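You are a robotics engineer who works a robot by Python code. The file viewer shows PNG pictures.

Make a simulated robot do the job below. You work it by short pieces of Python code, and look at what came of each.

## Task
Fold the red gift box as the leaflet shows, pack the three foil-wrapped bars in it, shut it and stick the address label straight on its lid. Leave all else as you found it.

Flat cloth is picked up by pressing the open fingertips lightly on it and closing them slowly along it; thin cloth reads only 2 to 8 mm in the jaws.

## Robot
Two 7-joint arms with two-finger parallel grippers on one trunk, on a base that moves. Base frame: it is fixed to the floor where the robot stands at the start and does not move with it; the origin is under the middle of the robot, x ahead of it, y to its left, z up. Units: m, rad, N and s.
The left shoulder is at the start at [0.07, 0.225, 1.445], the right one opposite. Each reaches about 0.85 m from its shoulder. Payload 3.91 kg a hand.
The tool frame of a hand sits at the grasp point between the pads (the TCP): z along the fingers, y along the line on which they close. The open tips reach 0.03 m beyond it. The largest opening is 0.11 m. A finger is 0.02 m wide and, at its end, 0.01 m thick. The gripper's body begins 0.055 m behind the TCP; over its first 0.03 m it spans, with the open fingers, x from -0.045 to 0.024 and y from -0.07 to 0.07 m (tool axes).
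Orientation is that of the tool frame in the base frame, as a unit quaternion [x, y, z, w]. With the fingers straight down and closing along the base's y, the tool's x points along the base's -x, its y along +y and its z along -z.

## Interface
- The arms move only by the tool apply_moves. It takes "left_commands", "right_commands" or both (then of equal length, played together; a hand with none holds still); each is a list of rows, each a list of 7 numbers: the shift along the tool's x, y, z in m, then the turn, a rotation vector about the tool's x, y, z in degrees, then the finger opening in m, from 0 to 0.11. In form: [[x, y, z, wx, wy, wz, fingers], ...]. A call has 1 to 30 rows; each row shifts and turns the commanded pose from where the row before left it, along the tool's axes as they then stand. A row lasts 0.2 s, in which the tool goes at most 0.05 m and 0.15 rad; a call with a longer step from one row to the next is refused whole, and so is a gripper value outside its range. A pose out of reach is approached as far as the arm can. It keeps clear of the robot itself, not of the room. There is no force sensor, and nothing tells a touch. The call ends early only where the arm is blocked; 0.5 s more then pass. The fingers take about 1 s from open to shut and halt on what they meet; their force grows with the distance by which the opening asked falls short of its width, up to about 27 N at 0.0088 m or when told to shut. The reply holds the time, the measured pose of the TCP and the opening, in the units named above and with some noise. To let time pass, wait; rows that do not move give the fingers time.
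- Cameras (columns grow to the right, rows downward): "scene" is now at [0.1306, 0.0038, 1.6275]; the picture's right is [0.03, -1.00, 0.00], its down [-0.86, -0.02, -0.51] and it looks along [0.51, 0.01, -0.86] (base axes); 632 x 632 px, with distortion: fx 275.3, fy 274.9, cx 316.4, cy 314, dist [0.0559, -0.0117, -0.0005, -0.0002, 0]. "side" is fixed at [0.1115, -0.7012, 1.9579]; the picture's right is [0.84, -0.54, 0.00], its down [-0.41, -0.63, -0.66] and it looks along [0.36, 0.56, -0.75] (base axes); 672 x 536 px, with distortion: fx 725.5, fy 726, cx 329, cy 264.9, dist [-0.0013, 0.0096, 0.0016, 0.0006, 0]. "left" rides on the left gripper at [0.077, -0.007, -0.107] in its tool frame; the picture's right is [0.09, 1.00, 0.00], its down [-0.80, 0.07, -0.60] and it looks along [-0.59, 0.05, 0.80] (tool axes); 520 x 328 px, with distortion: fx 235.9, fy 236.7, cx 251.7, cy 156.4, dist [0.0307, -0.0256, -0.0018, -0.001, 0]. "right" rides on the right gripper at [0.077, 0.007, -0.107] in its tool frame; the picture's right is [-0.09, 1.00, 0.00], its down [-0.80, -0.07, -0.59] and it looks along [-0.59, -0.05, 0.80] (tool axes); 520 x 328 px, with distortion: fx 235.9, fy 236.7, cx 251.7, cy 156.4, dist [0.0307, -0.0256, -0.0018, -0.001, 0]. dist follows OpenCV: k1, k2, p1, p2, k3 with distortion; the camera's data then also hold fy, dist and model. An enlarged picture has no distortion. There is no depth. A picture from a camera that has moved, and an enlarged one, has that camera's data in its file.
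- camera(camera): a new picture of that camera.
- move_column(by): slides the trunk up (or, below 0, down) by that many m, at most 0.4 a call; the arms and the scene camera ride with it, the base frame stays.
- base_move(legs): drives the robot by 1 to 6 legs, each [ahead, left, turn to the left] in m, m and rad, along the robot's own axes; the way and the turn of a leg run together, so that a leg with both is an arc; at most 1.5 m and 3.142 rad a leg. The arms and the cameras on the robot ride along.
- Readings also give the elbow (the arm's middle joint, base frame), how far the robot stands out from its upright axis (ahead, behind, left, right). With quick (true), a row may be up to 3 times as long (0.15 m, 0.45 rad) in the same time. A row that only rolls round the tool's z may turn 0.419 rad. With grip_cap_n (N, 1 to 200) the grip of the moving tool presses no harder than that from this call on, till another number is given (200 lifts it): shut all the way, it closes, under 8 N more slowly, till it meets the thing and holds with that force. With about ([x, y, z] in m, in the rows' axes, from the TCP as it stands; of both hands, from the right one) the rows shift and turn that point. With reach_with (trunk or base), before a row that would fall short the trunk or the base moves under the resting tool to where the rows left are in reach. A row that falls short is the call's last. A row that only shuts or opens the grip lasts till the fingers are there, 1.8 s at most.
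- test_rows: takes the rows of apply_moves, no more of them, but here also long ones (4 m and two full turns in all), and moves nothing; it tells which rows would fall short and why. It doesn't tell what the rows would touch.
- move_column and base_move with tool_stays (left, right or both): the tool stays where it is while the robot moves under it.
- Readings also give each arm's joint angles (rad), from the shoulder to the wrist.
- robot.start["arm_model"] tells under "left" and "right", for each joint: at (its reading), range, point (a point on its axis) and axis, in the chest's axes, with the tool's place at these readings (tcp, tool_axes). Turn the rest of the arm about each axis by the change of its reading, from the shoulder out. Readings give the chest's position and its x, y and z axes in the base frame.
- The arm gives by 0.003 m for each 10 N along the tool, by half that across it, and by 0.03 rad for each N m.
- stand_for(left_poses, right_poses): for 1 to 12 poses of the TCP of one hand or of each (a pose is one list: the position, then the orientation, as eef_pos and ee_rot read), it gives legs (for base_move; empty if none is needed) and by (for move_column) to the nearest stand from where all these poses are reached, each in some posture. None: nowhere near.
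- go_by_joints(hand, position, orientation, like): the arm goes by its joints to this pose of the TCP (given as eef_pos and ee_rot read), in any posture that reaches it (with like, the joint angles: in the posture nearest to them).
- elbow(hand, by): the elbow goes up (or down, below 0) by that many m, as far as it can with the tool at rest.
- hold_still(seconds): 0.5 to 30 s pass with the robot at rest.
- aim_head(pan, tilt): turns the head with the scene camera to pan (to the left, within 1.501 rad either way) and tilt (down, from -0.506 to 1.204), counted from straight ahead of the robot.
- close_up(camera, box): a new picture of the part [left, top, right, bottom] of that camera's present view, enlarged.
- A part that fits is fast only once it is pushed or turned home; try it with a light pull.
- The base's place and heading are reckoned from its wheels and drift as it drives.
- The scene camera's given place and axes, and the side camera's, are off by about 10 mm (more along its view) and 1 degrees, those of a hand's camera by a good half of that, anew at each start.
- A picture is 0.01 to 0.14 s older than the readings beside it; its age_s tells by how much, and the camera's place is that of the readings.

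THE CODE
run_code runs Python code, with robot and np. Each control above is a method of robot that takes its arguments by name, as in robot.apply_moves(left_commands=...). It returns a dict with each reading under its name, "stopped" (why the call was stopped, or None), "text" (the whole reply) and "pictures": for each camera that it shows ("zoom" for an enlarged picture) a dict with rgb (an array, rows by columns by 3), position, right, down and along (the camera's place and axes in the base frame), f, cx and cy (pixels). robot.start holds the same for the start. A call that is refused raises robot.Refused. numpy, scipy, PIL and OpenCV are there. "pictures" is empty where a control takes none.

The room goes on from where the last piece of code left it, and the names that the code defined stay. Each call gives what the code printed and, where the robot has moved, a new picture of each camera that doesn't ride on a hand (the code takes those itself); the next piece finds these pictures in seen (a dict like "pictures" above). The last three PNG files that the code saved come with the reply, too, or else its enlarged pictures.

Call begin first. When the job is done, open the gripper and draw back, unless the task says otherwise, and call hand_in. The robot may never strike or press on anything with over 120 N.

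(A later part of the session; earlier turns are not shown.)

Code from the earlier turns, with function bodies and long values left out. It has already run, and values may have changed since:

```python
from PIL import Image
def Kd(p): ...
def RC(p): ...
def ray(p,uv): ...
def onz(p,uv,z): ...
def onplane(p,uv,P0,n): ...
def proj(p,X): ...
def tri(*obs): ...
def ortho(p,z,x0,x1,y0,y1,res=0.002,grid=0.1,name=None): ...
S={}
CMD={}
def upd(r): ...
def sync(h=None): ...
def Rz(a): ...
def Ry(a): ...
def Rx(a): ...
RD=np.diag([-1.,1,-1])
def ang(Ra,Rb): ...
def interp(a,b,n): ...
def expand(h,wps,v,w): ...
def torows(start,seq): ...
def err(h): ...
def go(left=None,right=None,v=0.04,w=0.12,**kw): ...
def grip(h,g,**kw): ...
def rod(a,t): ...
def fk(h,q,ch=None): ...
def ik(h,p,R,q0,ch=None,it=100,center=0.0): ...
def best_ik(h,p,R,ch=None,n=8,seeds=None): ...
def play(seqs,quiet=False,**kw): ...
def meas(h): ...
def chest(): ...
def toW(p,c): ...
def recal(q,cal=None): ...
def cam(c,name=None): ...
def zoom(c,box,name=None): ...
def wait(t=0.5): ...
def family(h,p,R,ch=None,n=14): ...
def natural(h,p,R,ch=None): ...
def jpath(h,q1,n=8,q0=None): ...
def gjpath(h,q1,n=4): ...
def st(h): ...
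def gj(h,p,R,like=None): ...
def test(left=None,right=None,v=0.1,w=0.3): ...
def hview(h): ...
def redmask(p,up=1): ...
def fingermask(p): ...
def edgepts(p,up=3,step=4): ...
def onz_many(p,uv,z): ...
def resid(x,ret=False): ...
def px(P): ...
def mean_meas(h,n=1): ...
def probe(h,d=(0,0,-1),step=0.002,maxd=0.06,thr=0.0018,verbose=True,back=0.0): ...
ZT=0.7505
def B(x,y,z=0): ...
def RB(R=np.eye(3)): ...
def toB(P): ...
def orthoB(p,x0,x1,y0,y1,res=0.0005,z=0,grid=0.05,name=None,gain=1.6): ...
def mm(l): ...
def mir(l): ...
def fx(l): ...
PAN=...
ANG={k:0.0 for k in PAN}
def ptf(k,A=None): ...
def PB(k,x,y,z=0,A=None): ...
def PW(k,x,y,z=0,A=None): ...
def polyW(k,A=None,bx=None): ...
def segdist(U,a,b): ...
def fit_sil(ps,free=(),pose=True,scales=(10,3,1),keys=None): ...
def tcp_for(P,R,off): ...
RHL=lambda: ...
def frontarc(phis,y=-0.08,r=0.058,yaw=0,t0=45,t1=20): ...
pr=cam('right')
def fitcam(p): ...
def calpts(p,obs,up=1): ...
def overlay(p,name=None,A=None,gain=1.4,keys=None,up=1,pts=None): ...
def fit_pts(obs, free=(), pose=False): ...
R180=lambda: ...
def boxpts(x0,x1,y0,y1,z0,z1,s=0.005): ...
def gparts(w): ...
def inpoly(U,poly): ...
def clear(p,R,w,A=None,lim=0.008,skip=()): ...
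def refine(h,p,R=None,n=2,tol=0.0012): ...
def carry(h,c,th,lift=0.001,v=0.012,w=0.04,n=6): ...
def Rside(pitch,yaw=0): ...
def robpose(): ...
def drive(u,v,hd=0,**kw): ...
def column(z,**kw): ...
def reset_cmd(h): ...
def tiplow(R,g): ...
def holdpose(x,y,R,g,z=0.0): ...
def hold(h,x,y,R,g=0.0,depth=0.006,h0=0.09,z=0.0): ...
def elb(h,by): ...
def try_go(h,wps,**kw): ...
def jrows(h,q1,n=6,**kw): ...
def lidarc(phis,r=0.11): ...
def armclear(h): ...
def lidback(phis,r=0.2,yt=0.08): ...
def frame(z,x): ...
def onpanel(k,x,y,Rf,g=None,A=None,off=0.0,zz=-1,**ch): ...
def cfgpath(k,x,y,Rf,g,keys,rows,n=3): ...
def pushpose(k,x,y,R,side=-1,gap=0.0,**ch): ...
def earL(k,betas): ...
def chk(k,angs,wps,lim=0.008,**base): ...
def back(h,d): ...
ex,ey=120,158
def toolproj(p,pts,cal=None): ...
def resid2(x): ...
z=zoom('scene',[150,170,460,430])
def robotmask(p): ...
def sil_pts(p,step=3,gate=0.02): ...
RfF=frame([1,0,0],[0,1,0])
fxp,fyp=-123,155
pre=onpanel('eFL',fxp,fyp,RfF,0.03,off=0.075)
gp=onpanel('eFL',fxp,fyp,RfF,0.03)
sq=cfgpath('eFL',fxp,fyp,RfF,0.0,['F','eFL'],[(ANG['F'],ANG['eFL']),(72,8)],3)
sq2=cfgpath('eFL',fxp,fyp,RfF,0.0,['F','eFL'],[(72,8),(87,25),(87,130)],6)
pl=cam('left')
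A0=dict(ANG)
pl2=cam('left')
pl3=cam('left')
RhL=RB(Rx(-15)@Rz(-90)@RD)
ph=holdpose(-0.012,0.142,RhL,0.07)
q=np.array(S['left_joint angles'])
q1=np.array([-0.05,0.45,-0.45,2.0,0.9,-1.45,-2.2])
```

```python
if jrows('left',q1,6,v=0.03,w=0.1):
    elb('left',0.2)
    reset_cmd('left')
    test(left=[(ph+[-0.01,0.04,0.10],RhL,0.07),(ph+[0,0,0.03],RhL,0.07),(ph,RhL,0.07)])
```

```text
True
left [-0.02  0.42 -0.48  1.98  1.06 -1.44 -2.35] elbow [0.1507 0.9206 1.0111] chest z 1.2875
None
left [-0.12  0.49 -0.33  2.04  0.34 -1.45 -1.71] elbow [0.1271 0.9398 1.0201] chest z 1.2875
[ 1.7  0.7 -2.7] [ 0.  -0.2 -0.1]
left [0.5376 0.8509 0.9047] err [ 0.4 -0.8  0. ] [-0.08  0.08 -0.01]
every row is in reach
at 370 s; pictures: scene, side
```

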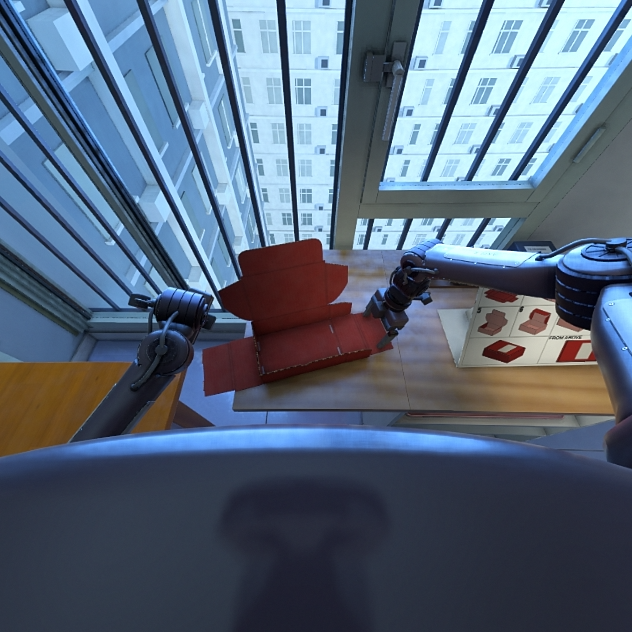

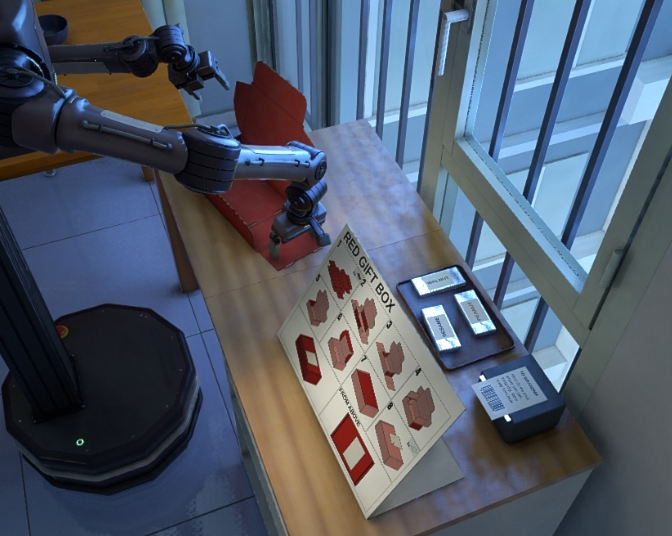

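```python
go(left=[([0.55,0.88,0.92],Ry(-15)@CMD['left'][1])]); st('left')
elb('left',0.2)
if S['left_elbow'][2]<1.12: elb('left',0.2)
```

```text
left pos [0.5494 0.8815 0.9204] err mm [-0.6  1.5  0.4] deg [-0.3 -0.2  0.1] w 0.0701 t 371.4
left [-0.25  0.56 -0.25  2.09  0.34 -1.14 -1.61] elbow [0.0964 0.9608 1.0363] chest z 1.2877
None
left [ 0.96  1.23 -1.53  2.08 -0.55 -1.07  0.07] elbow [0.241  1.0771 1.2204] chest z 1.2884
[-0.5  1.8 -0.1] [-0.4 -0.   0.2]
at 374 s; pictures: scene, side
```

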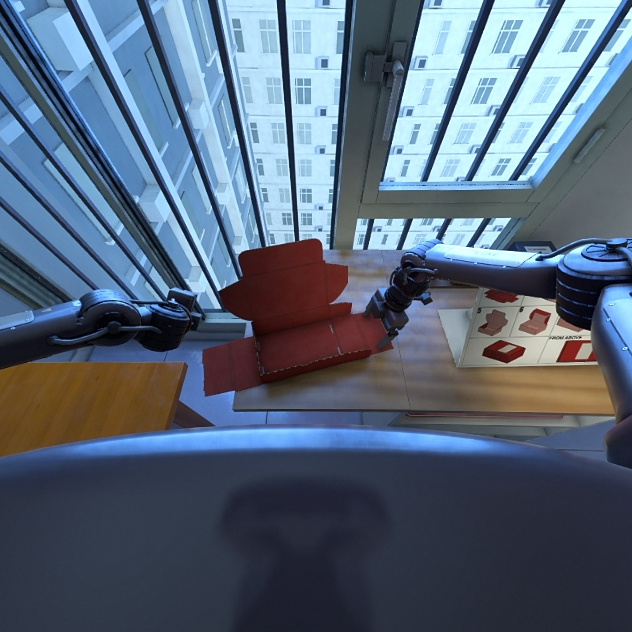

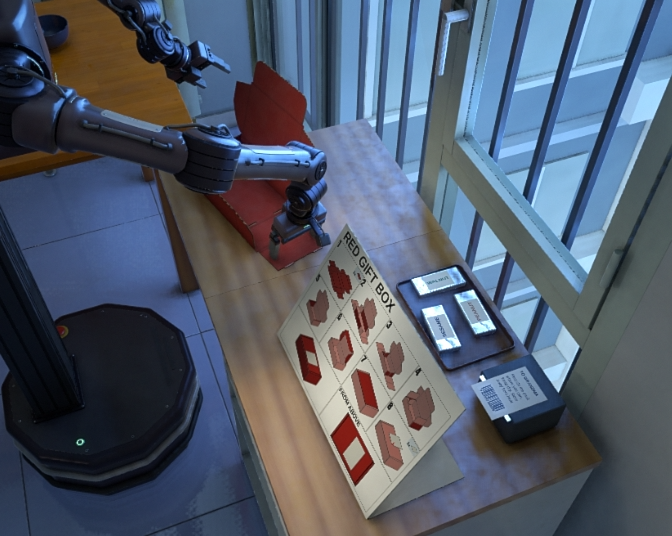

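```python
go(left=[(ph+[-0.01,0.04,0.10],RhL,0.07)]); hold('left',-0.012,0.142,RhL,0.07,depth=0.006,h0=0.05); st('left')
go(right=[(CMD['right'][0]+[0,0,0.10],None,0.03)])
z=zoom('scene',[170,220,430,430]); pr=cam('right'); pl=cam('left'); fit_sil([pl,pr,z],free=['K','lid','F'],scales=(2,1))
RfFR=frame([1,0,0],[0,-1,0])
pre=onpanel('eFR',fxp,-fyp,RfFR,0.03,off=0.075); gp=onpanel('eFR',fxp,-fyp,RfFR,0.03)
sq2=cfgpath('eFR',fxp,-fyp,RfFR,0.0,['F','eFR'],[(ANG['F'],0),(87,25),(87,129)],6)
test(right=[pre,gp]+sq2)
Image.fromarray(np.vstack([overlay(pl),overlay(pr)])).save('b.png')
```

```text
left pos [0.4761 0.7974 0.8848] err mm [ 1.  -0.7  1. ] deg [0.1 0.2 0. ] w 0.0701 t 377.0
left pos [0.486  0.7598 0.7835] err mm [ 0.6 -0.8  5.7] deg [-0. -0. -0.] w 0.07 t 380.0
left [ 0.78  0.88 -1.36  1.65 -0.94 -0.32  0.78] elbow [0.287  1.0231 1.146 ] chest z 1.287
right pos [0.5949 0.3919 0.8738] err mm [ 0.6 -0.8 -3. ] deg [-0.1  0.3 -0.4] w 0.0296 t 381.9
box [0.5343 0.6174 0.7525] 15.09 {'K': np.float64(84.0), 'lid': np.float64(-9.0), 'F': np.float64(88.4)} med 0.65
every row is in reach
at 382 s; pictures: scene, side, b.png
```

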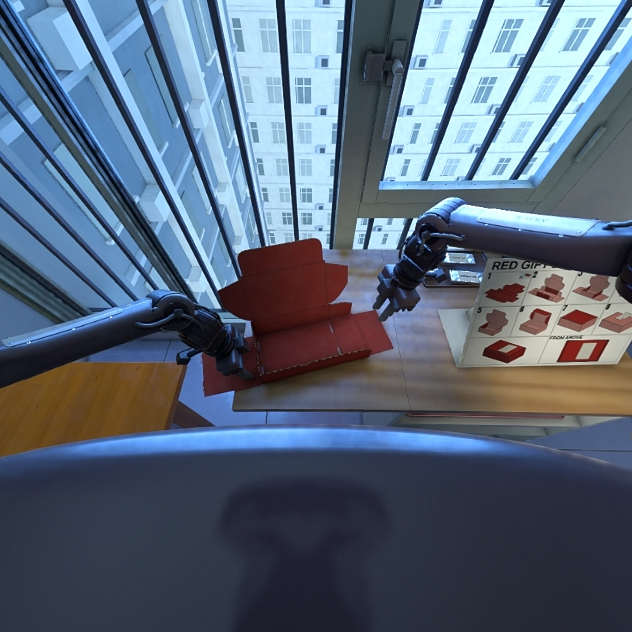

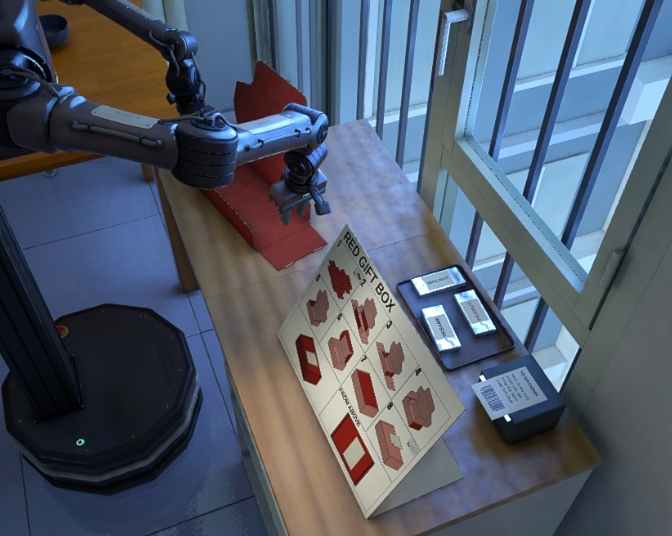

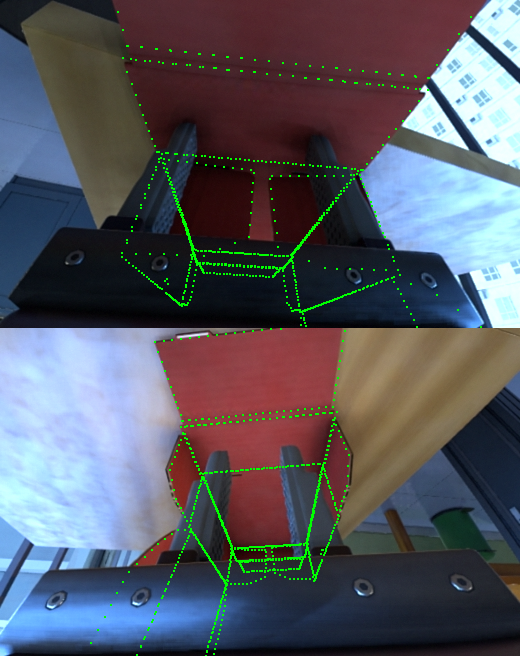

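```python
ANG['F']=87
go(right=[pre]); go(right=[gp],v=0.02); refine('right',gp[0]); pl=cam('right'); A0=dict(ANG)
grip('right',0.0); go(right=sq2,v=0.01,w=0.09); wait(1); pl2=cam('right')
go(right=[onpanel('eFR',fxp,-fyp,RfFR,0.0,eFR=b,F=87) for b in (118,104,91)],v=0.01,w=0.09); grip('right',0.035); wait(0.5)
ANG.update(F=87,eFR=90); go(right=[back('right',0.075)]); pl3=cam('right'); st('right')
Image.fromarray(np.vstack([overlay(pl,A=A0),overlay(pl2,A={**ANG,'eFR':129}),overlay(pl3)])).save('b.png')
pr_=np.radians(48); RfER=frame([-np.sin(pr_),np.cos(pr_),0],[1,0,0])
preK=onpanel('eKR',ex,-ey,RfER,0.03,off=0.07); gpK=onpanel('eKR',ex,-ey,RfER,0.03)
bs=[0,20,45,70,90,110,129]; wK=[onpanel('eKR',ex,-ey,RfER,0.0,eKR=b) for b in bs]; chk('eKR',bs,wK,lim=0.012)
toK=[(B(-0.04,-0.2,0.13),RB(Rx(15)@Rz(200)@RD),0.03),(preK[0]+RB()@[-0.035,-0.02,0.01],preK[1],0.03),preK]
test(right=toK+wK)
```

```text
right pos [0.5005 0.4472 0.8738] err mm [ 0.8 -0.3 -1.6] deg [-0.  0. -0.] w 0.0296 t 383.0
right pos [0.5021 0.4466 0.8004] err mm [ 0.2 -1.5 -0.1] deg [0.1 0.  0.1] w 0.0296 t 384.3
right refined [-0.6  0.3  0. ]
right pos [0.5014 0.4483 0.7986] err mm [-0.2 -1.3 -2. ] deg [0.1 0.  0.1] w 0.0023 t 385.7
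right pos [0.5152 0.522  0.8018] err mm [ 0.8 -0.3 -0.3] deg [-0.2  0.1 -0.1] w 0.0022 t 392.0
right pos [0.5305 0.4995 0.8019] err mm [ 0.4 -0.5 -0.7] deg [-0.   0.3  0.5] w 0.0022 t 395.1
right pos [0.5306 0.4998 0.8024] err mm [ 0.5 -0.1 -0.2] deg [-0.1  0.  -0.2] w 0.0352 t 396.7
right pos [0.5266 0.4976 0.8759] err mm [ 0.3 -1.4 -1.6] deg [ 0.1 -0.1 -0.2] w 0.0352 t 398.1
right [ 1.48  0.42 -1.95  1.64 -1.13 -0.15 -0.65] elbow [0.4212 0.2475 1.2557] chest z 1.2884
0 {'cam:dR': 0}
20 {'cam:dR': 9}
45 {}
70 {}
90 {'body:eFR': 3}
110 {}
129 {'f-:K': 6}
every row is in reach
at 398 s; pictures: scene, side, b.png
```

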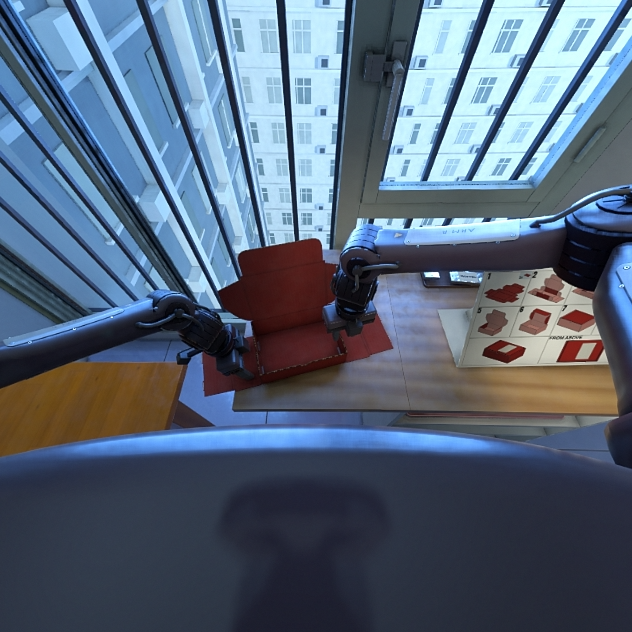

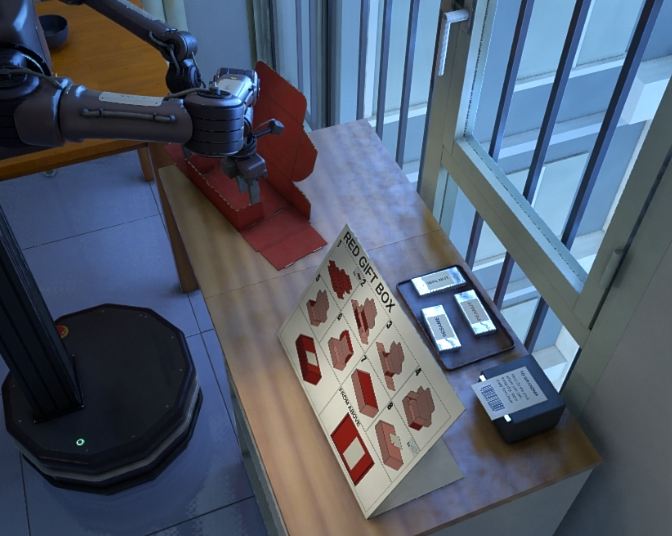

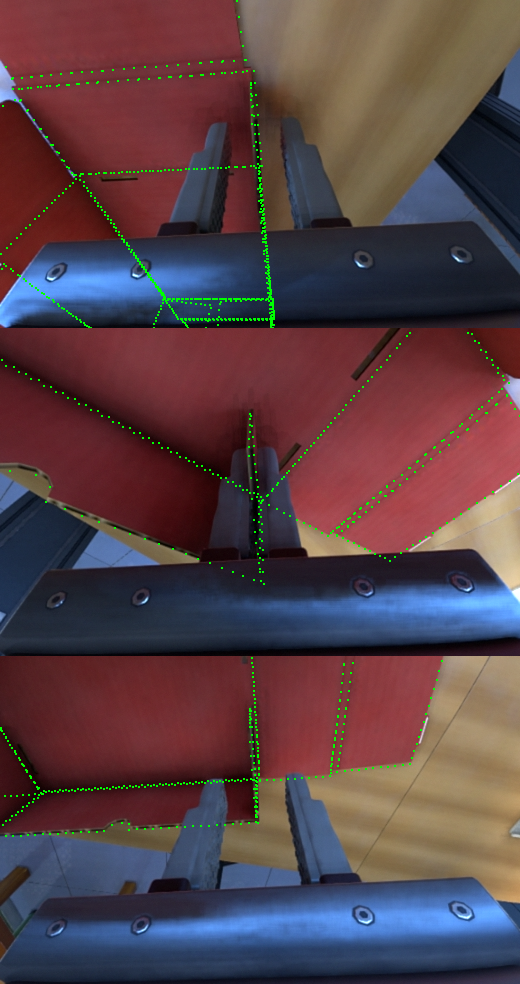

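```python
pr_=np.radians(51); RfER=frame([-np.sin(pr_),np.cos(pr_),0],[1,0,0]); ex=122
preK=onpanel('eKR',ex,-ey,RfER,0.03,off=0.07); gpK=onpanel('eKR',ex,-ey,RfER,0.03)
toK=[(B(-0.04,-0.2,0.13),RB(Rx(15)@Rz(200)@RD),0.03),(preK[0]+RB()@[-0.035,-0.02,0.01],preK[1],0.03),preK]
go(right=toK); print(armclear('right')); go(right=[gpK],v=0.02); refine('right',gpK[0]); pl=cam('right'); A0=dict(ANG)
grip('right',0.0); go(right=[onpanel('eKR',ex,-ey,RfER,0.0,eKR=b) for b in np.linspace(0,130,14)[1:]],v=0.01,w=0.09); wait(1); pl2=cam('right')
go(right=[onpanel('eKR',ex,-ey,RfER,0.0,eKR=b) for b in (118,104,91)],v=0.01,w=0.09); grip('right',0.035); wait(0.5)
ANG.update(eKR=90); go(right=[(CMD['right'][0]+RB()@[-0.03,0,0.07],None)]); pl3=cam('right'); st('right')
Image.fromarray(np.vstack([overlay(pl,A=A0),overlay(pl2,A={**ANG,'eKR':130}),overlay(pl3)])).save('b.png')
```

```text
right pos [0.6676 0.4451 0.8525] err mm [-1.1  0.7 -0.8] deg [ 0.2  0.3 -0.2] w 0.0302 t 402.7
0.171
right pos [0.6533 0.4851 0.7994] err mm [ 1.6 -0.3  0.2] deg [ 0.4  0.2 -0.2] w 0.0302 t 403.8
right refined [3.  0.4 0.8]
right pos [0.6512 0.4846 0.7994] err mm [0.  0.7 1. ] deg [ 0.2 -0.   0. ] w 0.0023 t 405.7
right pos [0.598  0.5484 0.8042] err mm [-1.3  0.6  1.4] deg [-0.1  0.  -0.3] w 0.0022 t 411.3
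right pos [0.5958 0.5186 0.8038] err mm [-0.7  0.7 -0.1] deg [ 0.  -0.2 -0.2] w 0.0022 t 414.5
right pos [0.5979 0.5185 0.8037] err mm [ 1.3  0.6 -0.2] deg [ 0.  -0.2 -0.2] w 0.035 t 416.4
right pos [0.5682 0.5112 0.873 ] err mm [ 0.6  1.1 -0.9] deg [ 0.2 -0.2 -0.2] w 0.035 t 417.7
right [ 1.    0.67 -1.53  1.8  -0.74 -0.86 -1.14] elbow [0.3493 0.183  1.1532] chest z 1.2868
at 418 s; pictures: scene, side, b.png
```

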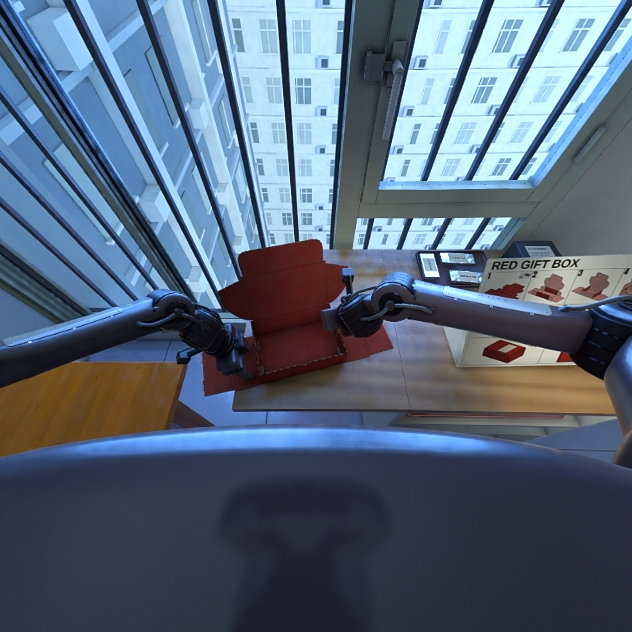

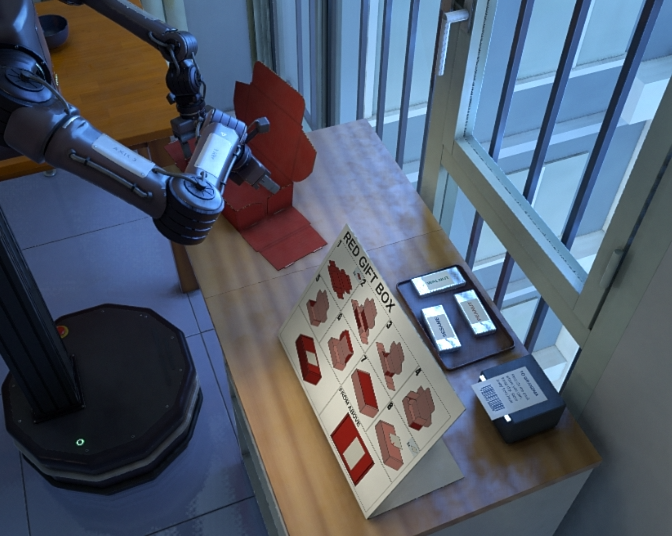

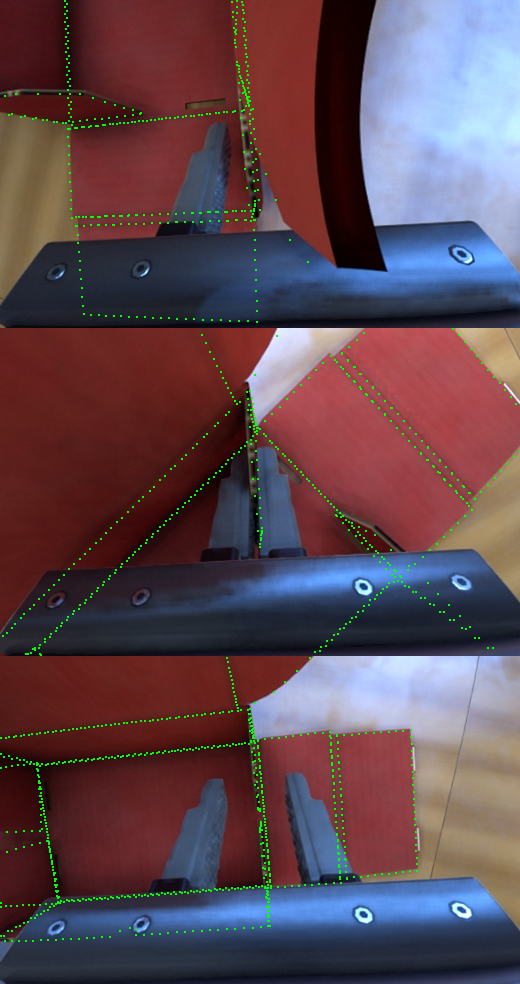

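```python
def wingpose(sg,y,z,tau,w,x=0.0):
    # y,z: pad-side tip edge of the inner finger (box frame, y>0 outward); tau: outward lean
    R=RB(Rx(-tau*sg)@RD); t=np.radians(tau); o=np.array([0,sg*np.cos(t),-np.sin(t)]); 
    return (B(*(np.array([x,sg*y,z])+o*w/2))-R[:,2]*0.03,R,w)
def arc1(sg,phis,r=0.128):
    out=[]
    for ph in phis:
        a=np.radians(ph); tau=np.interp(ph,[20,90],[48,38]); w=np.interp(ph,[45,80],[0,0.07]); t=np.radians(tau)
        P=np.array([0.116+r*np.cos(a),-0.001+r*np.sin(a)])+0.001*np.array([np.sin(a),-np.cos(a)])+0.009*np.array([np.cos(t),-np.sin(t)])
        out.append(wingpose(sg,P[0],P[1],tau,w))
    return out
A2={100:(0.111,0.124,38,0.07),115:(0.095,0.121,37,0.07),135:(0.077,0.112,35,0.07),160:(0.063,0.092,30,0.069),180:(0.060,0.073,27,0.067),195:(0.061,0.058,22,0.063),210:(0.066,0.044,18,0.056),225:(0.074,0.033,13,0.046),240:(0.085,0.025,8,0.034),255:(0.097,0.02,3,0.021)}
def arc2(sg,ks): return [wingpose(sg,*A2[k]) for k in ks]
RhR=RB(Rx(15)@Rz(90)@RD); phR=holdpose(0,-0.045,RhR,0.08); print(clear(phR,RhR,0.08,lim=0.012))
p1=[-9,0,20,45,70,90]
for ph_,wp in zip(p1,arc1(1,p1)): print(ph_,clear(*wp,A={**ANG,'oL':max(0,ph_)},lim=0.01))
for k,wp in zip(A2,arc2(1,A2)): print(k,clear(*wp,A={**ANG,'oL':90,'sL':(k-90)/2,'iL':(k-90)/2},lim=0.008))
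toH=[(B(-0.03,-0.13,0.14),RB(Rx(10)@Rz(135)@RD),0.08),(phR+[0,0,0.09],RhR,0.08)]
test(right=toH+[(phR,RhR)])
```

```text
{'f+:base': 0, 'f+:table': 2, 'f-:base': 0, 'f-:table': 2}
-9 {'f+:orange': -4, 'f-:iL': 0, 'f-:orange': 16, 'body:orange': -21}
0 {'f+:iL': 0, 'f+:orange': 13, 'f-:iL': 0, 'body:orange': -1}
20 {'f+:iL': 3, 'f-:iL': 0}
45 {'f+:iL': 9, 'f-:iL': 0}
70 {'f-:iL': 0}
90 {'f-:iL': 0}
100 {'f-:iL': 0}
115 {'f-:iL': 0}
135 {'f-:iL': 0}
160 {'f+:oL': 6, 'f-:iL': 0}
180 {'f+:eKL': 6, 'f+:oL': 3, 'f-:iL': 0}
195 {'f+:eFL': 8, 'f+:eKL': 5, 'f+:oL': 2, 'f-:iL': 0}
210 {'f+:eFL': 8, 'f+:eKL': 5, 'f+:oL': 2, 'f-:iL': 0}
225 {'f+:eFL': 7, 'f+:eKL': 5, 'f+:oL': 2, 'f-:iL': 0}
240 {'f+:eFL': 7, 'f+:eKL': 5, 'f+:oL': 2, 'f-:iL': 0}
255 {'f+:eFL': 6, 'f+:eKL': 4, 'f+:oL': 1, 'f+:sL': 5, 'f-:iL': 0}
every row is in reach
at 418 s; pictures: scene, side
```

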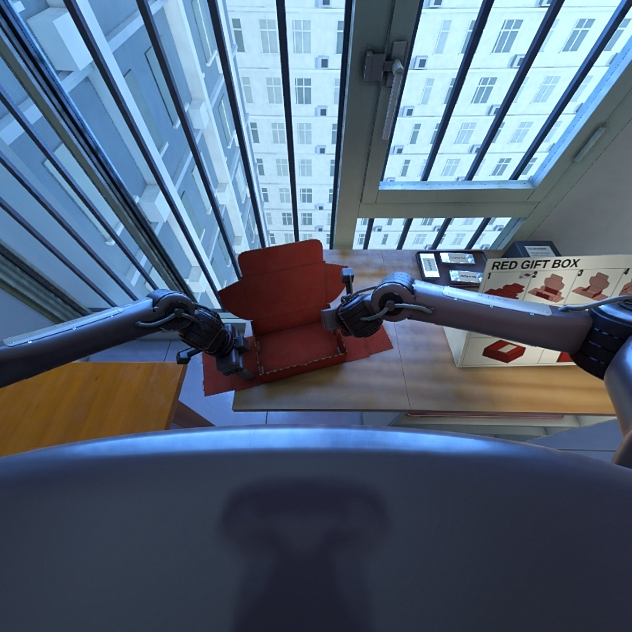

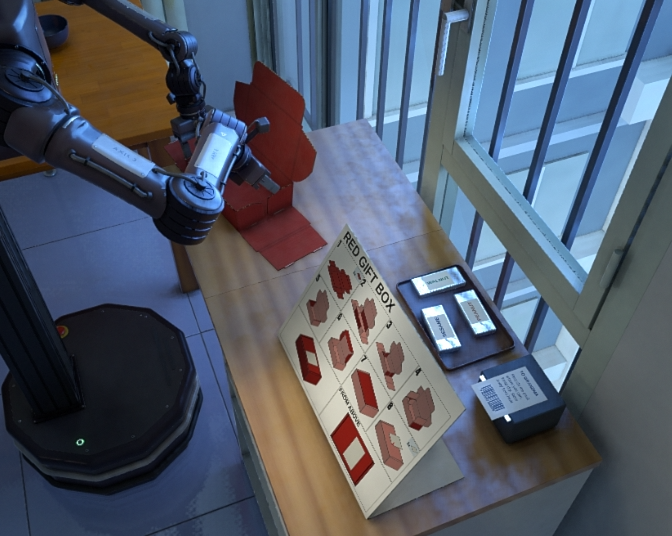

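```python
go(left=[(CMD['left'][0]+RB()@[0,0.03,0.10],None,0.0),([0.42,0.83,0.92],Rx(-20)@RD,0.0)]); st('left')
Rg=RB(Rz(90)@RD)
go(right=[(B(-0.04,-0.11,0.14),RB(Rx(5)@Rz(135)@RD),0.035),(B(-0.076,-0.04,0.125),Rg,0.035)]); go(right=[(B(-0.076,-0.04,0.05),Rg,0.035)],v=0.02); st('right')
grip('right',0.0); carry('right',[0.52,0.542],4,lift=0.002); grip('right',0.035); go(right=[back('right',0.075)])
z=zoom('scene',[170,220,430,430]); pr=cam('right'); pl=cam('left'); fit_sil([pl,pr,z],free=['K','lid','F'],scales=(3,1))
Image.fromarray(np.vstack([overlay(pl),overlay(pr)])).save('b.png'); overlay(z,'a.png')
for ph_,wp in zip(p1[:3],arc1(1,p1[:3])): print(ph_,clear(*wp,A={**ANG,'oL':max(0,ph_)},lim=0.01))
```

```text
left pos [0.4218 0.8292 0.9191] err mm [ 1.8 -0.8 -0.9] deg [-0.3  0.1  0.3] w 0.0 t 421.2
left [ 0.74  1.36 -1.11  2.1  -1.13 -0.03  2.2 ] elbow [0.2022 1.096  1.2363] chest z 1.2889
right pos [0.4706 0.5604 0.8772] err mm [-0.7  1.4 -0.3] deg [-0.1  0.2 -0.3] w 0.035 t 425.5
right pos [0.4732 0.5595 0.8016] err mm [ 1.8  0.5 -0.9] deg [-0.2  0.3 -0.3] w 0.035 t 426.7
right [ 1.25  0.22 -1.92  1.48 -1.13 -0.27  0.98] elbow [0.4205 0.3042 1.1872] chest z 1.2882
right pos [0.4726 0.5597 0.802 ] err mm [ 1.3  0.7 -0.5] deg [-0.2  0.3 -0.1] w 0.0026 t 427.7
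every row is in reach
right pos [0.4489 0.4972 0.8014] err mm [ 1.9  0.4 -1.1] deg [-0.2 -0.1  0.1] w 0.0026 t 429.8
right pos [0.4459 0.4959 0.8015] err mm [-1.1 -0.9 -1. ] deg [-0.2 -0.   0.1] w 0.0344 t 430.5
right pos [0.4483 0.4964 0.8766] err mm [ 1.3 -0.4 -0.9] deg [-0.2 -0.1 -0.1] w 0.0344 t 431.4
box [0.5185 0.5404 0.7525] 4.17 {'K': np.float64(83.3), 'lid': np.float64(-6.6), 'F': np.float64(91.3)} med 0.49
-9 {'f-:iL': 0, 'f-:table': -19, 'body:orange': -1}
0 {'f+:iL': 0, 'f-:iL': 0, 'body:orange': 19}
20 {'f+:iL': 3, 'f-:iL': 0}
at 431 s; pictures: scene, side, b.png, a.png
```

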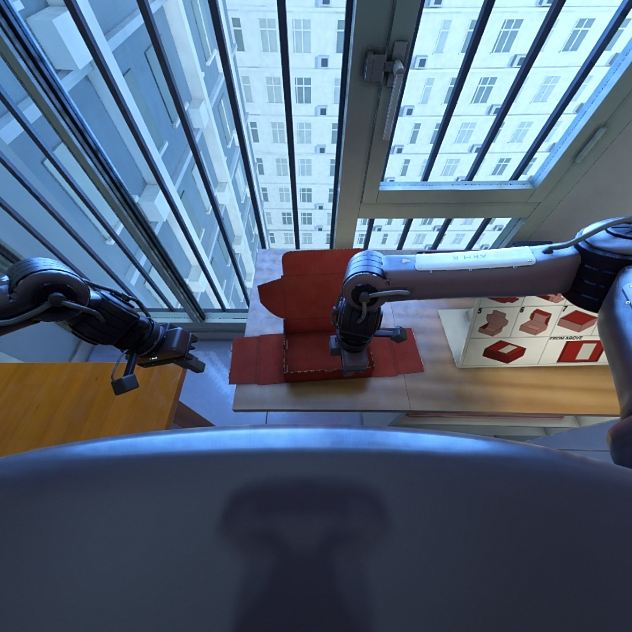

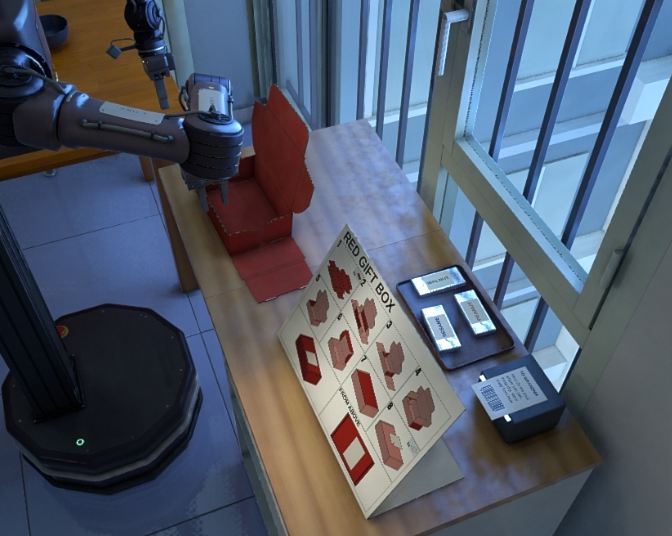

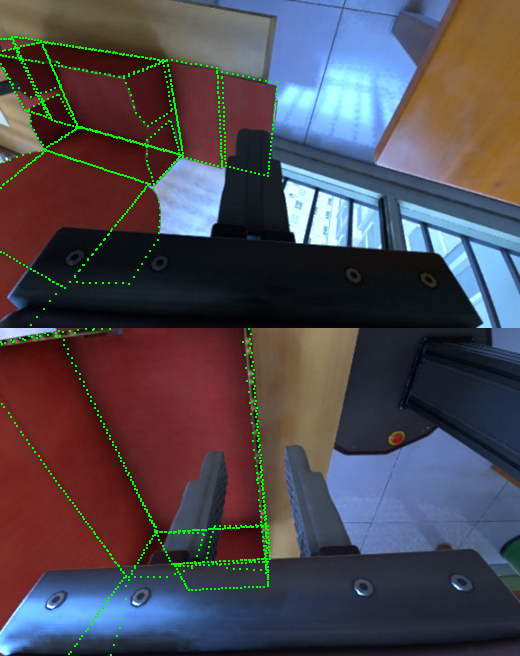

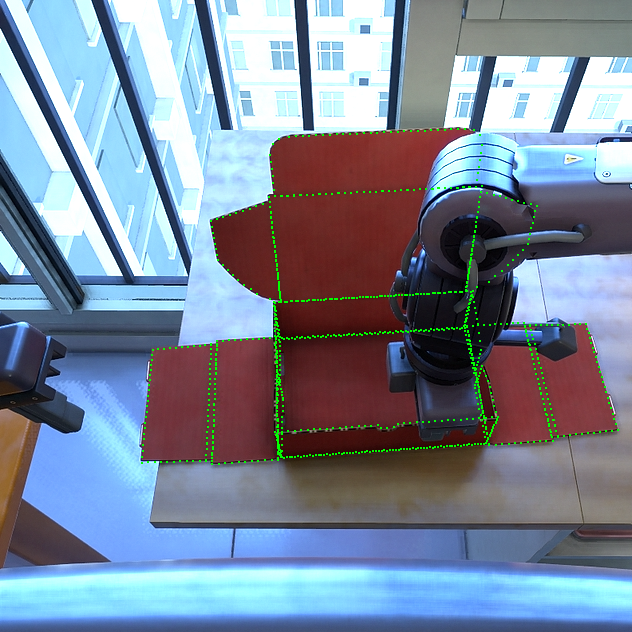

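```python
def arc1(sg,phis,x=0.015):
    out=[]
    for ph in phis:
        r=np.interp(ph,[0,30],[0.137,0.128]); a=np.radians(ph); tau=np.interp(ph,[0,20,90],[42,45,38]); w=np.interp(ph,[45,80],[0,0.07]); t=np.radians(tau)
        P=np.array([0.116+r*np.cos(a),-0.001+r*np.sin(a)])+0.001*np.array([np.sin(a),-np.cos(a)])+0.009*np.array([np.cos(t),-np.sin(t)])
        out.append(wingpose(sg,P[0],P[1],tau,w,x=np.interp(ph,[0,60],[x,0])))
    return out
w0=arc1(1,[-5.5])[0]; pre=(w0[0]+RB()@[0,0.016,0.0],w0[1],0.0); print(clear(*w0),clear(*pre),clear(pre[0]+[0,0,0.02],pre[1],0))
RhR=RB(Rx(15)@Rz(90)@RD); phR=holdpose(-0.006,-0.045,RhR,0.11)
go(right=[(phR+[0,0,0.09],RhR,0.07),(phR+[0,0,0.012],RhR,0.07)],v=0.025); grip('right',0.11); hold('right',-0.006,-0.045,RhR,0.11,depth=0.007,h0=0.011); st('right')
ANG['F']=88
test(left=[(pre[0]+[0,0,0.06],pre[1],0.0),pre,w0]+arc1(1,[0,20,45,70,90])+arc2(1,A2))
pl=cam('left'); print([onz(pl,u,ZT) for u in [(276,16),(271,52)]],onz(pl,(377,162),0.754))
```

```text
{'f-:iL': 1, 'body:orange': 11} {'body:orange': -3} {'f-:iL': 7, 'body:orange': 17}
right pos [0.5173 0.4879 0.7962] err mm [0.9 0.6 0.4] deg [-0.2  0.  -0. ] w 0.0697 t 433.1
right pos [0.5171 0.4875 0.7961] err mm [0.7 0.2 0.3] deg [-0.1  0.1 -0. ] w 0.1098 t 434.1
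right pos [0.5154 0.4876 0.785 ] err mm [0.5 0.  8.2] deg [-0.2  0.  -0. ] w 0.1094 t 435.7
right [ 1.18  0.56 -1.86  1.46 -0.85 -0.1   0.78] elbow [0.3858 0.211  1.1836] chest z 1.289
every row is in reach
[array([0.3674, 0.7859, 0.7505]), array([0.4004, 0.786 , 0.7505])] [0.4931 0.931  0.754 ]
at 436 s; pictures: scene, side
```

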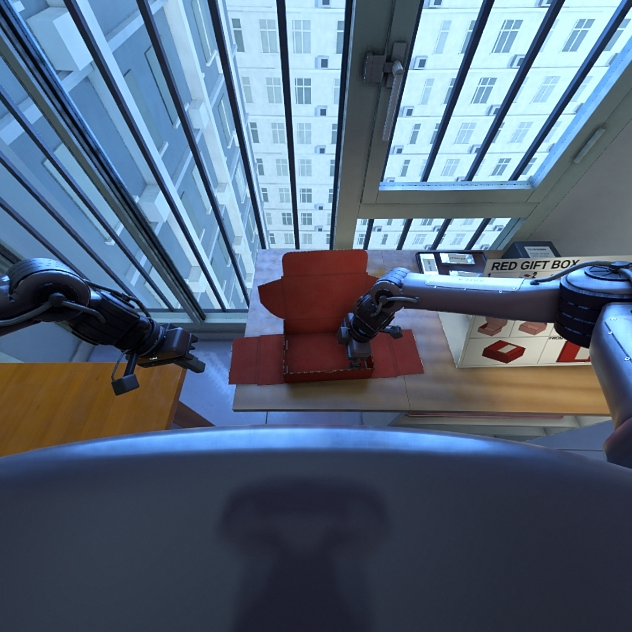

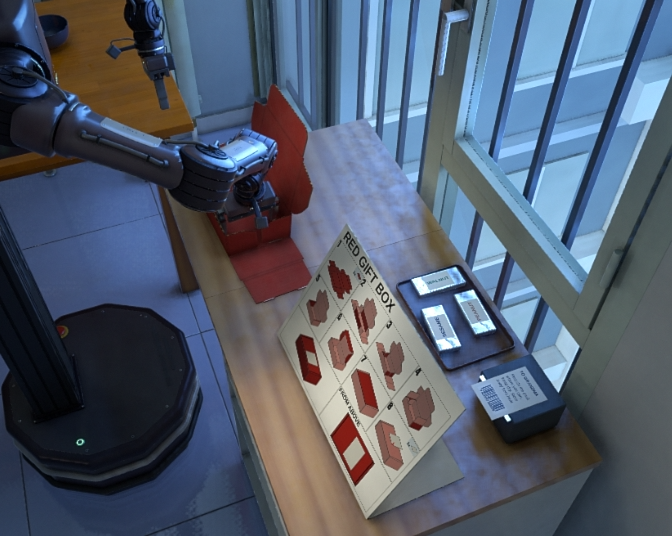

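```python
EDG={'left':0.788,'front':0.362,'ou':0.503,'ov':0.923}
def clear(p,R,w,A=None,lim=0.008,skip=()):
    out={}
    for nm,G in gparts(w).items():
        Pw=G@R.T+p; Pb=toB(Pw)
        for k in PAN:
            Rk,tk=ptf(k,A); L=(Pb-tk)@Rk; dz=np.abs(L[:,2]+0.001); m=dz<lim+0.001
            if not m.any(): continue
            poly=mm(PAN[k][3])[:,:2]; U=L[m,:2]; d=segdist(U,poly,np.roll(poly,1,0)); d[inpoly(U,poly)]=0
            d=np.hypot(d,np.maximum(dz[m]-0.001,0)).min()
            if d<lim and (nm,k) not in skip: out[nm+':'+k]=int(round(d*1000))
        for tn,m,zt in (('table',(Pw[:,0]>EDG['front'])&(Pw[:,0]<0.94)&(Pw[:,1]<EDG['left']),ZT),('orange',(Pw[:,0]<EDG['ou'])&(Pw[:,1]>EDG['ov']),0.757)):
            if m.any() and Pw[m,2].min()-zt<(lim if tn=='table' else 0.02): out[nm+':'+tn]=int(round((Pw[m,2].min()-zt)*1000))
    return out
def arc1(sg,phis,x=0.015,r0=0.139):
    out=[]
    for ph in phis:
        r=np.interp(ph,[3,30],[r0,0.128]); a=np.radians(ph); tau=np.interp(ph,[0,20,90],[42,45,38]); w=np.interp(ph,[45,80],[0,0.07]); t=np.radians(tau)
        P=np.array([0.116+r*np.cos(a),-0.001+r*np.sin(a)])+0.001*np.array([np.sin(a),-np.cos(a)])+0.009*np.array([np.cos(t),-np.sin(t)])
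        out.append(wingpose(sg,P[0],P[1],tau,w,x=np.interp(ph,[0,60],[x,0])))
    return out
w0=arc1(1,[-5.5])[0]; pre2=(w0[0]+RB()@[0,0.007,0.0],w0[1],0.0); pre1=(pre2[0]-w0[1][:,2]*0.05,w0[1],0.0)
print(clear(*w0),clear(*pre2),clear(*pre1))
go(left=[(pre1[0]+[0,0,0.05],pre1[1],0.0),pre1]); go(left=[pre2],v=0.012); refine('left',pre2[0],tol=0.002); pl=cam('left')
go(left=[w0]+arc1(1,[0,8,16,25,35,45]),v=0.01); pl2=cam('left'); st('left')
Image.fromarray(np.vstack([overlay(pl),overlay(pl2,A={**ANG,'oL':45})])).save('b.png'); overlay(zoom('scene',[190,260,400,420]),'a.png',A={**ANG,'oL':45})
```

```text
{'f-:iL': 2} {'f-:iL': 7, 'body:orange': 15} {}
left pos [0.511  0.8636 0.7902] err mm [ 0.9  1.5 -0.4] deg [-0.2  0.2  0. ] w 0.0 t 437.5
left pos [0.5137 0.8288 0.7537] err mm [1.3 0.  0.2] deg [-0.1  0.2  0. ] w 0.0 t 439.0
left refined [1.3 0.  0.2]
left pos [0.5064 0.7755 0.857 ] err mm [ 1.2  1.3 -0.3] deg [-0.3 -0.2 -0.1] w 0.0 t 442.5
left [ 0.65  1.07 -1.1   1.63 -0.89  0.26  2.  ] elbow [0.2461 1.0605 1.164 ] chest z 1.2875
at 442 s; pictures: scene, side, b.png, a.png
```

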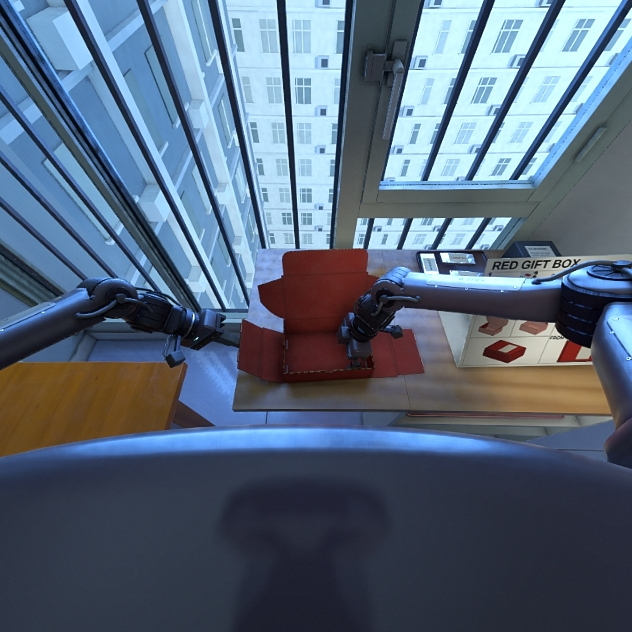

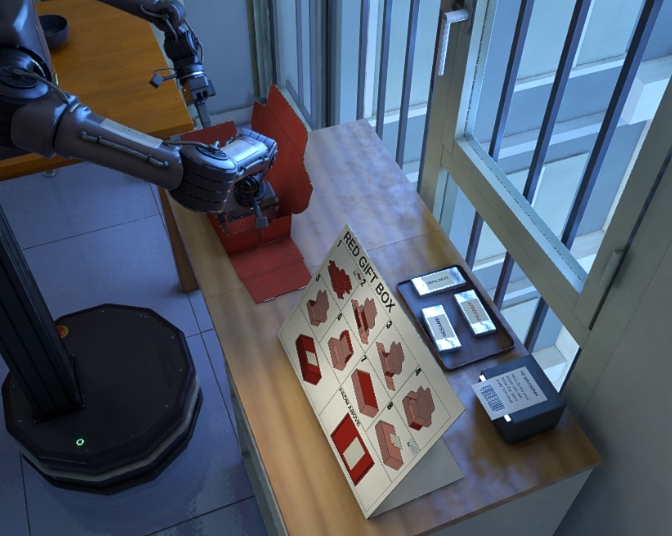

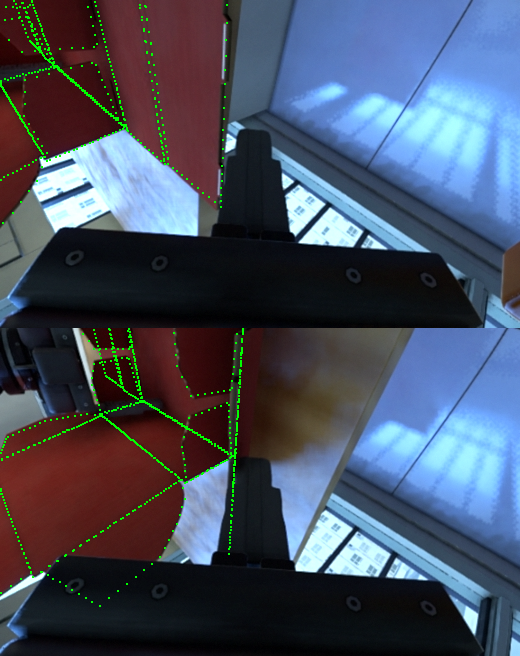

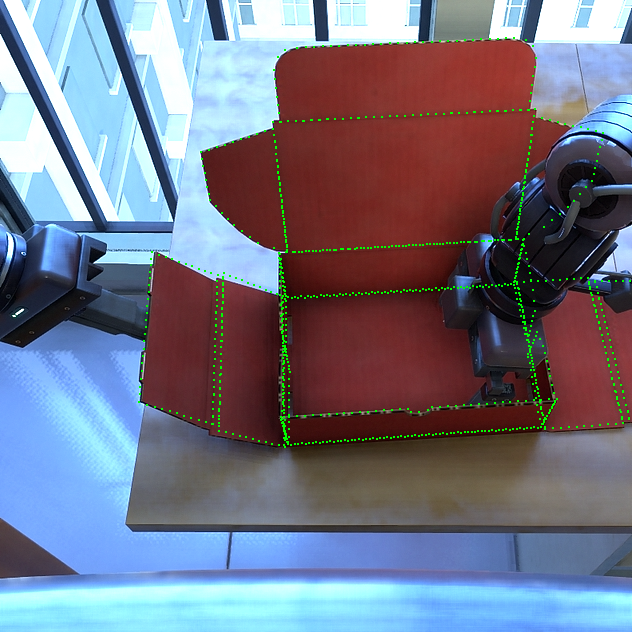

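```python
go(left=arc1(1,[55,63,71,80,90]),v=0.008); zA=zoom('scene',[220,280,360,400]); 
go(left=arc2(1,[100,115,135]),v=0.007); pl=cam('left'); zB=zoom('scene',[220,280,360,400])
A1={**ANG,'oL':90}; A3={**ANG,'oL':90,'sL':22,'iL':23}
Image.fromarray(np.hstack([overlay(zA,A=A1,keys=['oL','sL','iL','base']),overlay(zB,A=A3,keys=['oL','sL','iL','base'])])).save('a.png'); overlay(pl,'b.png',A=A3,up=1.5,gain=2)
```

```text
left pos [0.5065 0.7093 0.8758] err mm [ 0.4 -0.8 -0.3] deg [-0.3 -0.2  0.3] w 0.0695 t 445.0
left pos [0.5111 0.6641 0.8693] err mm [1.5 1.1 0.3] deg [0.  0.1 0.3] w 0.0694 t 447.0
at 447 s; pictures: scene, side, a.png, b.png
```

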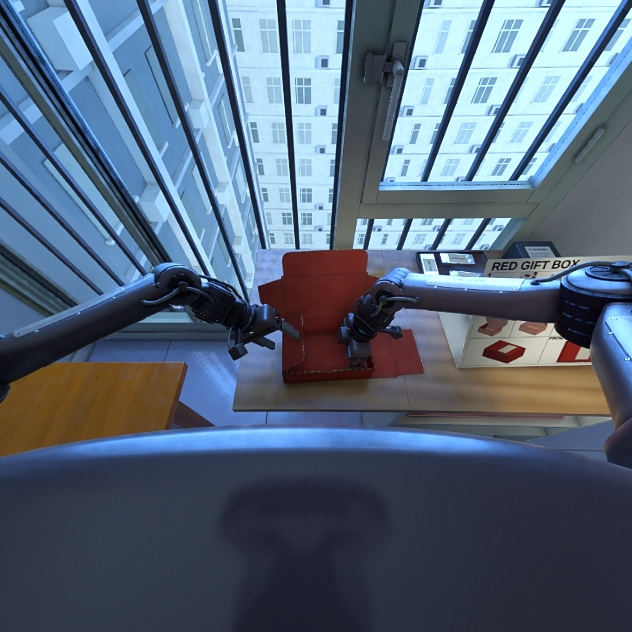

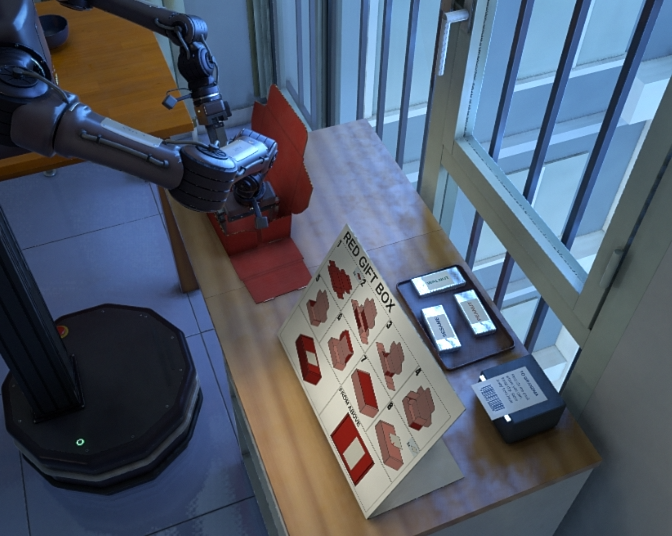

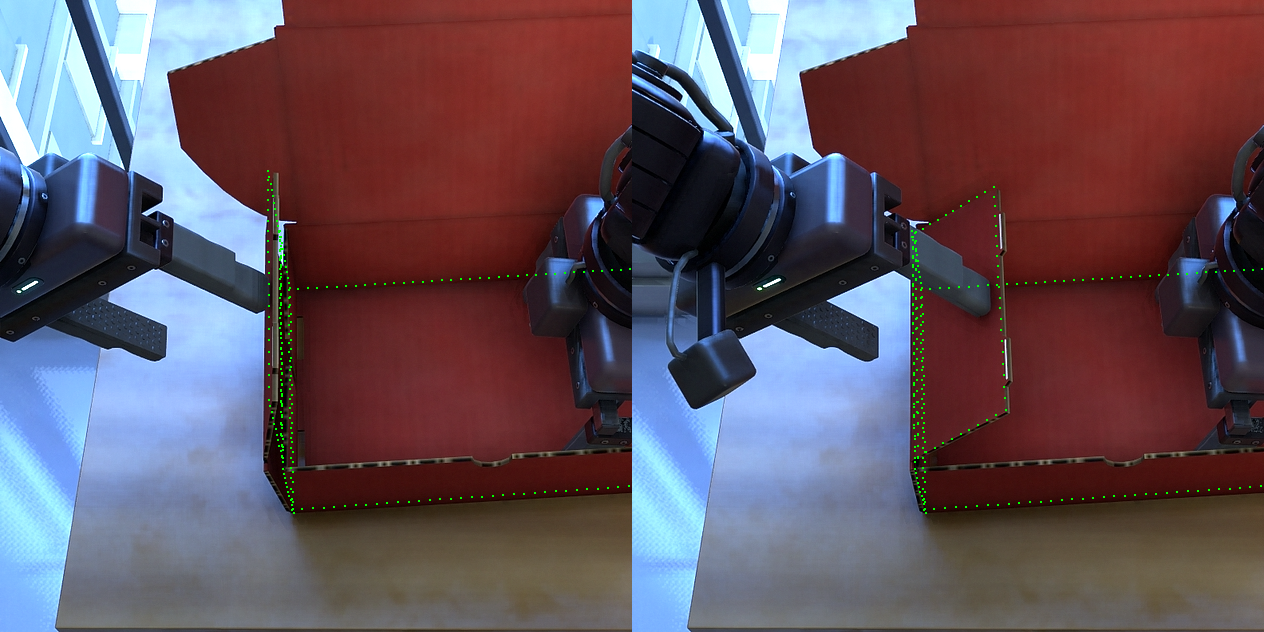

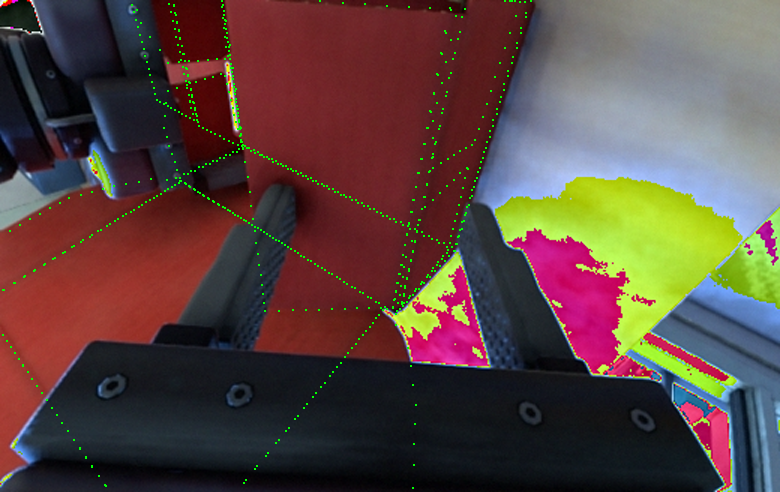

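```python
def Aw(s,k): return {**ANG,'o'+s:90,'s'+s:(k-90)/2,'i'+s:(k-90)/2}
go(left=arc2(1,[160,180]),v=0.006); zA=zoom('scene',[220,280,360,400]); pl=cam('left')
go(left=arc2(1,[195,210]),v=0.005); pl2=cam('left'); zB=zoom('scene',[220,280,360,400])
Image.fromarray(np.hstack([overlay(zA,A=Aw('L',180),keys=['oL','sL','iL','base']),overlay(zB,A=Aw('L',210),keys=['oL','sL','iL','base'])])).save('a.png')
Image.fromarray(np.vstack([overlay(pl,keys=[],up=1.5,gain=1.8),overlay(pl2,keys=[],up=1.5,gain=1.8)])).save('b.png')
```

```text
left pos [0.5137 0.6438 0.8372] err mm [2.8 0.2 0.2] deg [-0.1 -0.  -0. ] w 0.0672 t 448.8
left pos [0.5109 0.6404 0.8173] err mm [-0.2 -1.6  0.9] deg [-0.2 -0.1 -0.1] w 0.0564 t 450.3
at 450 s; pictures: scene, side, a.png, b.png
```

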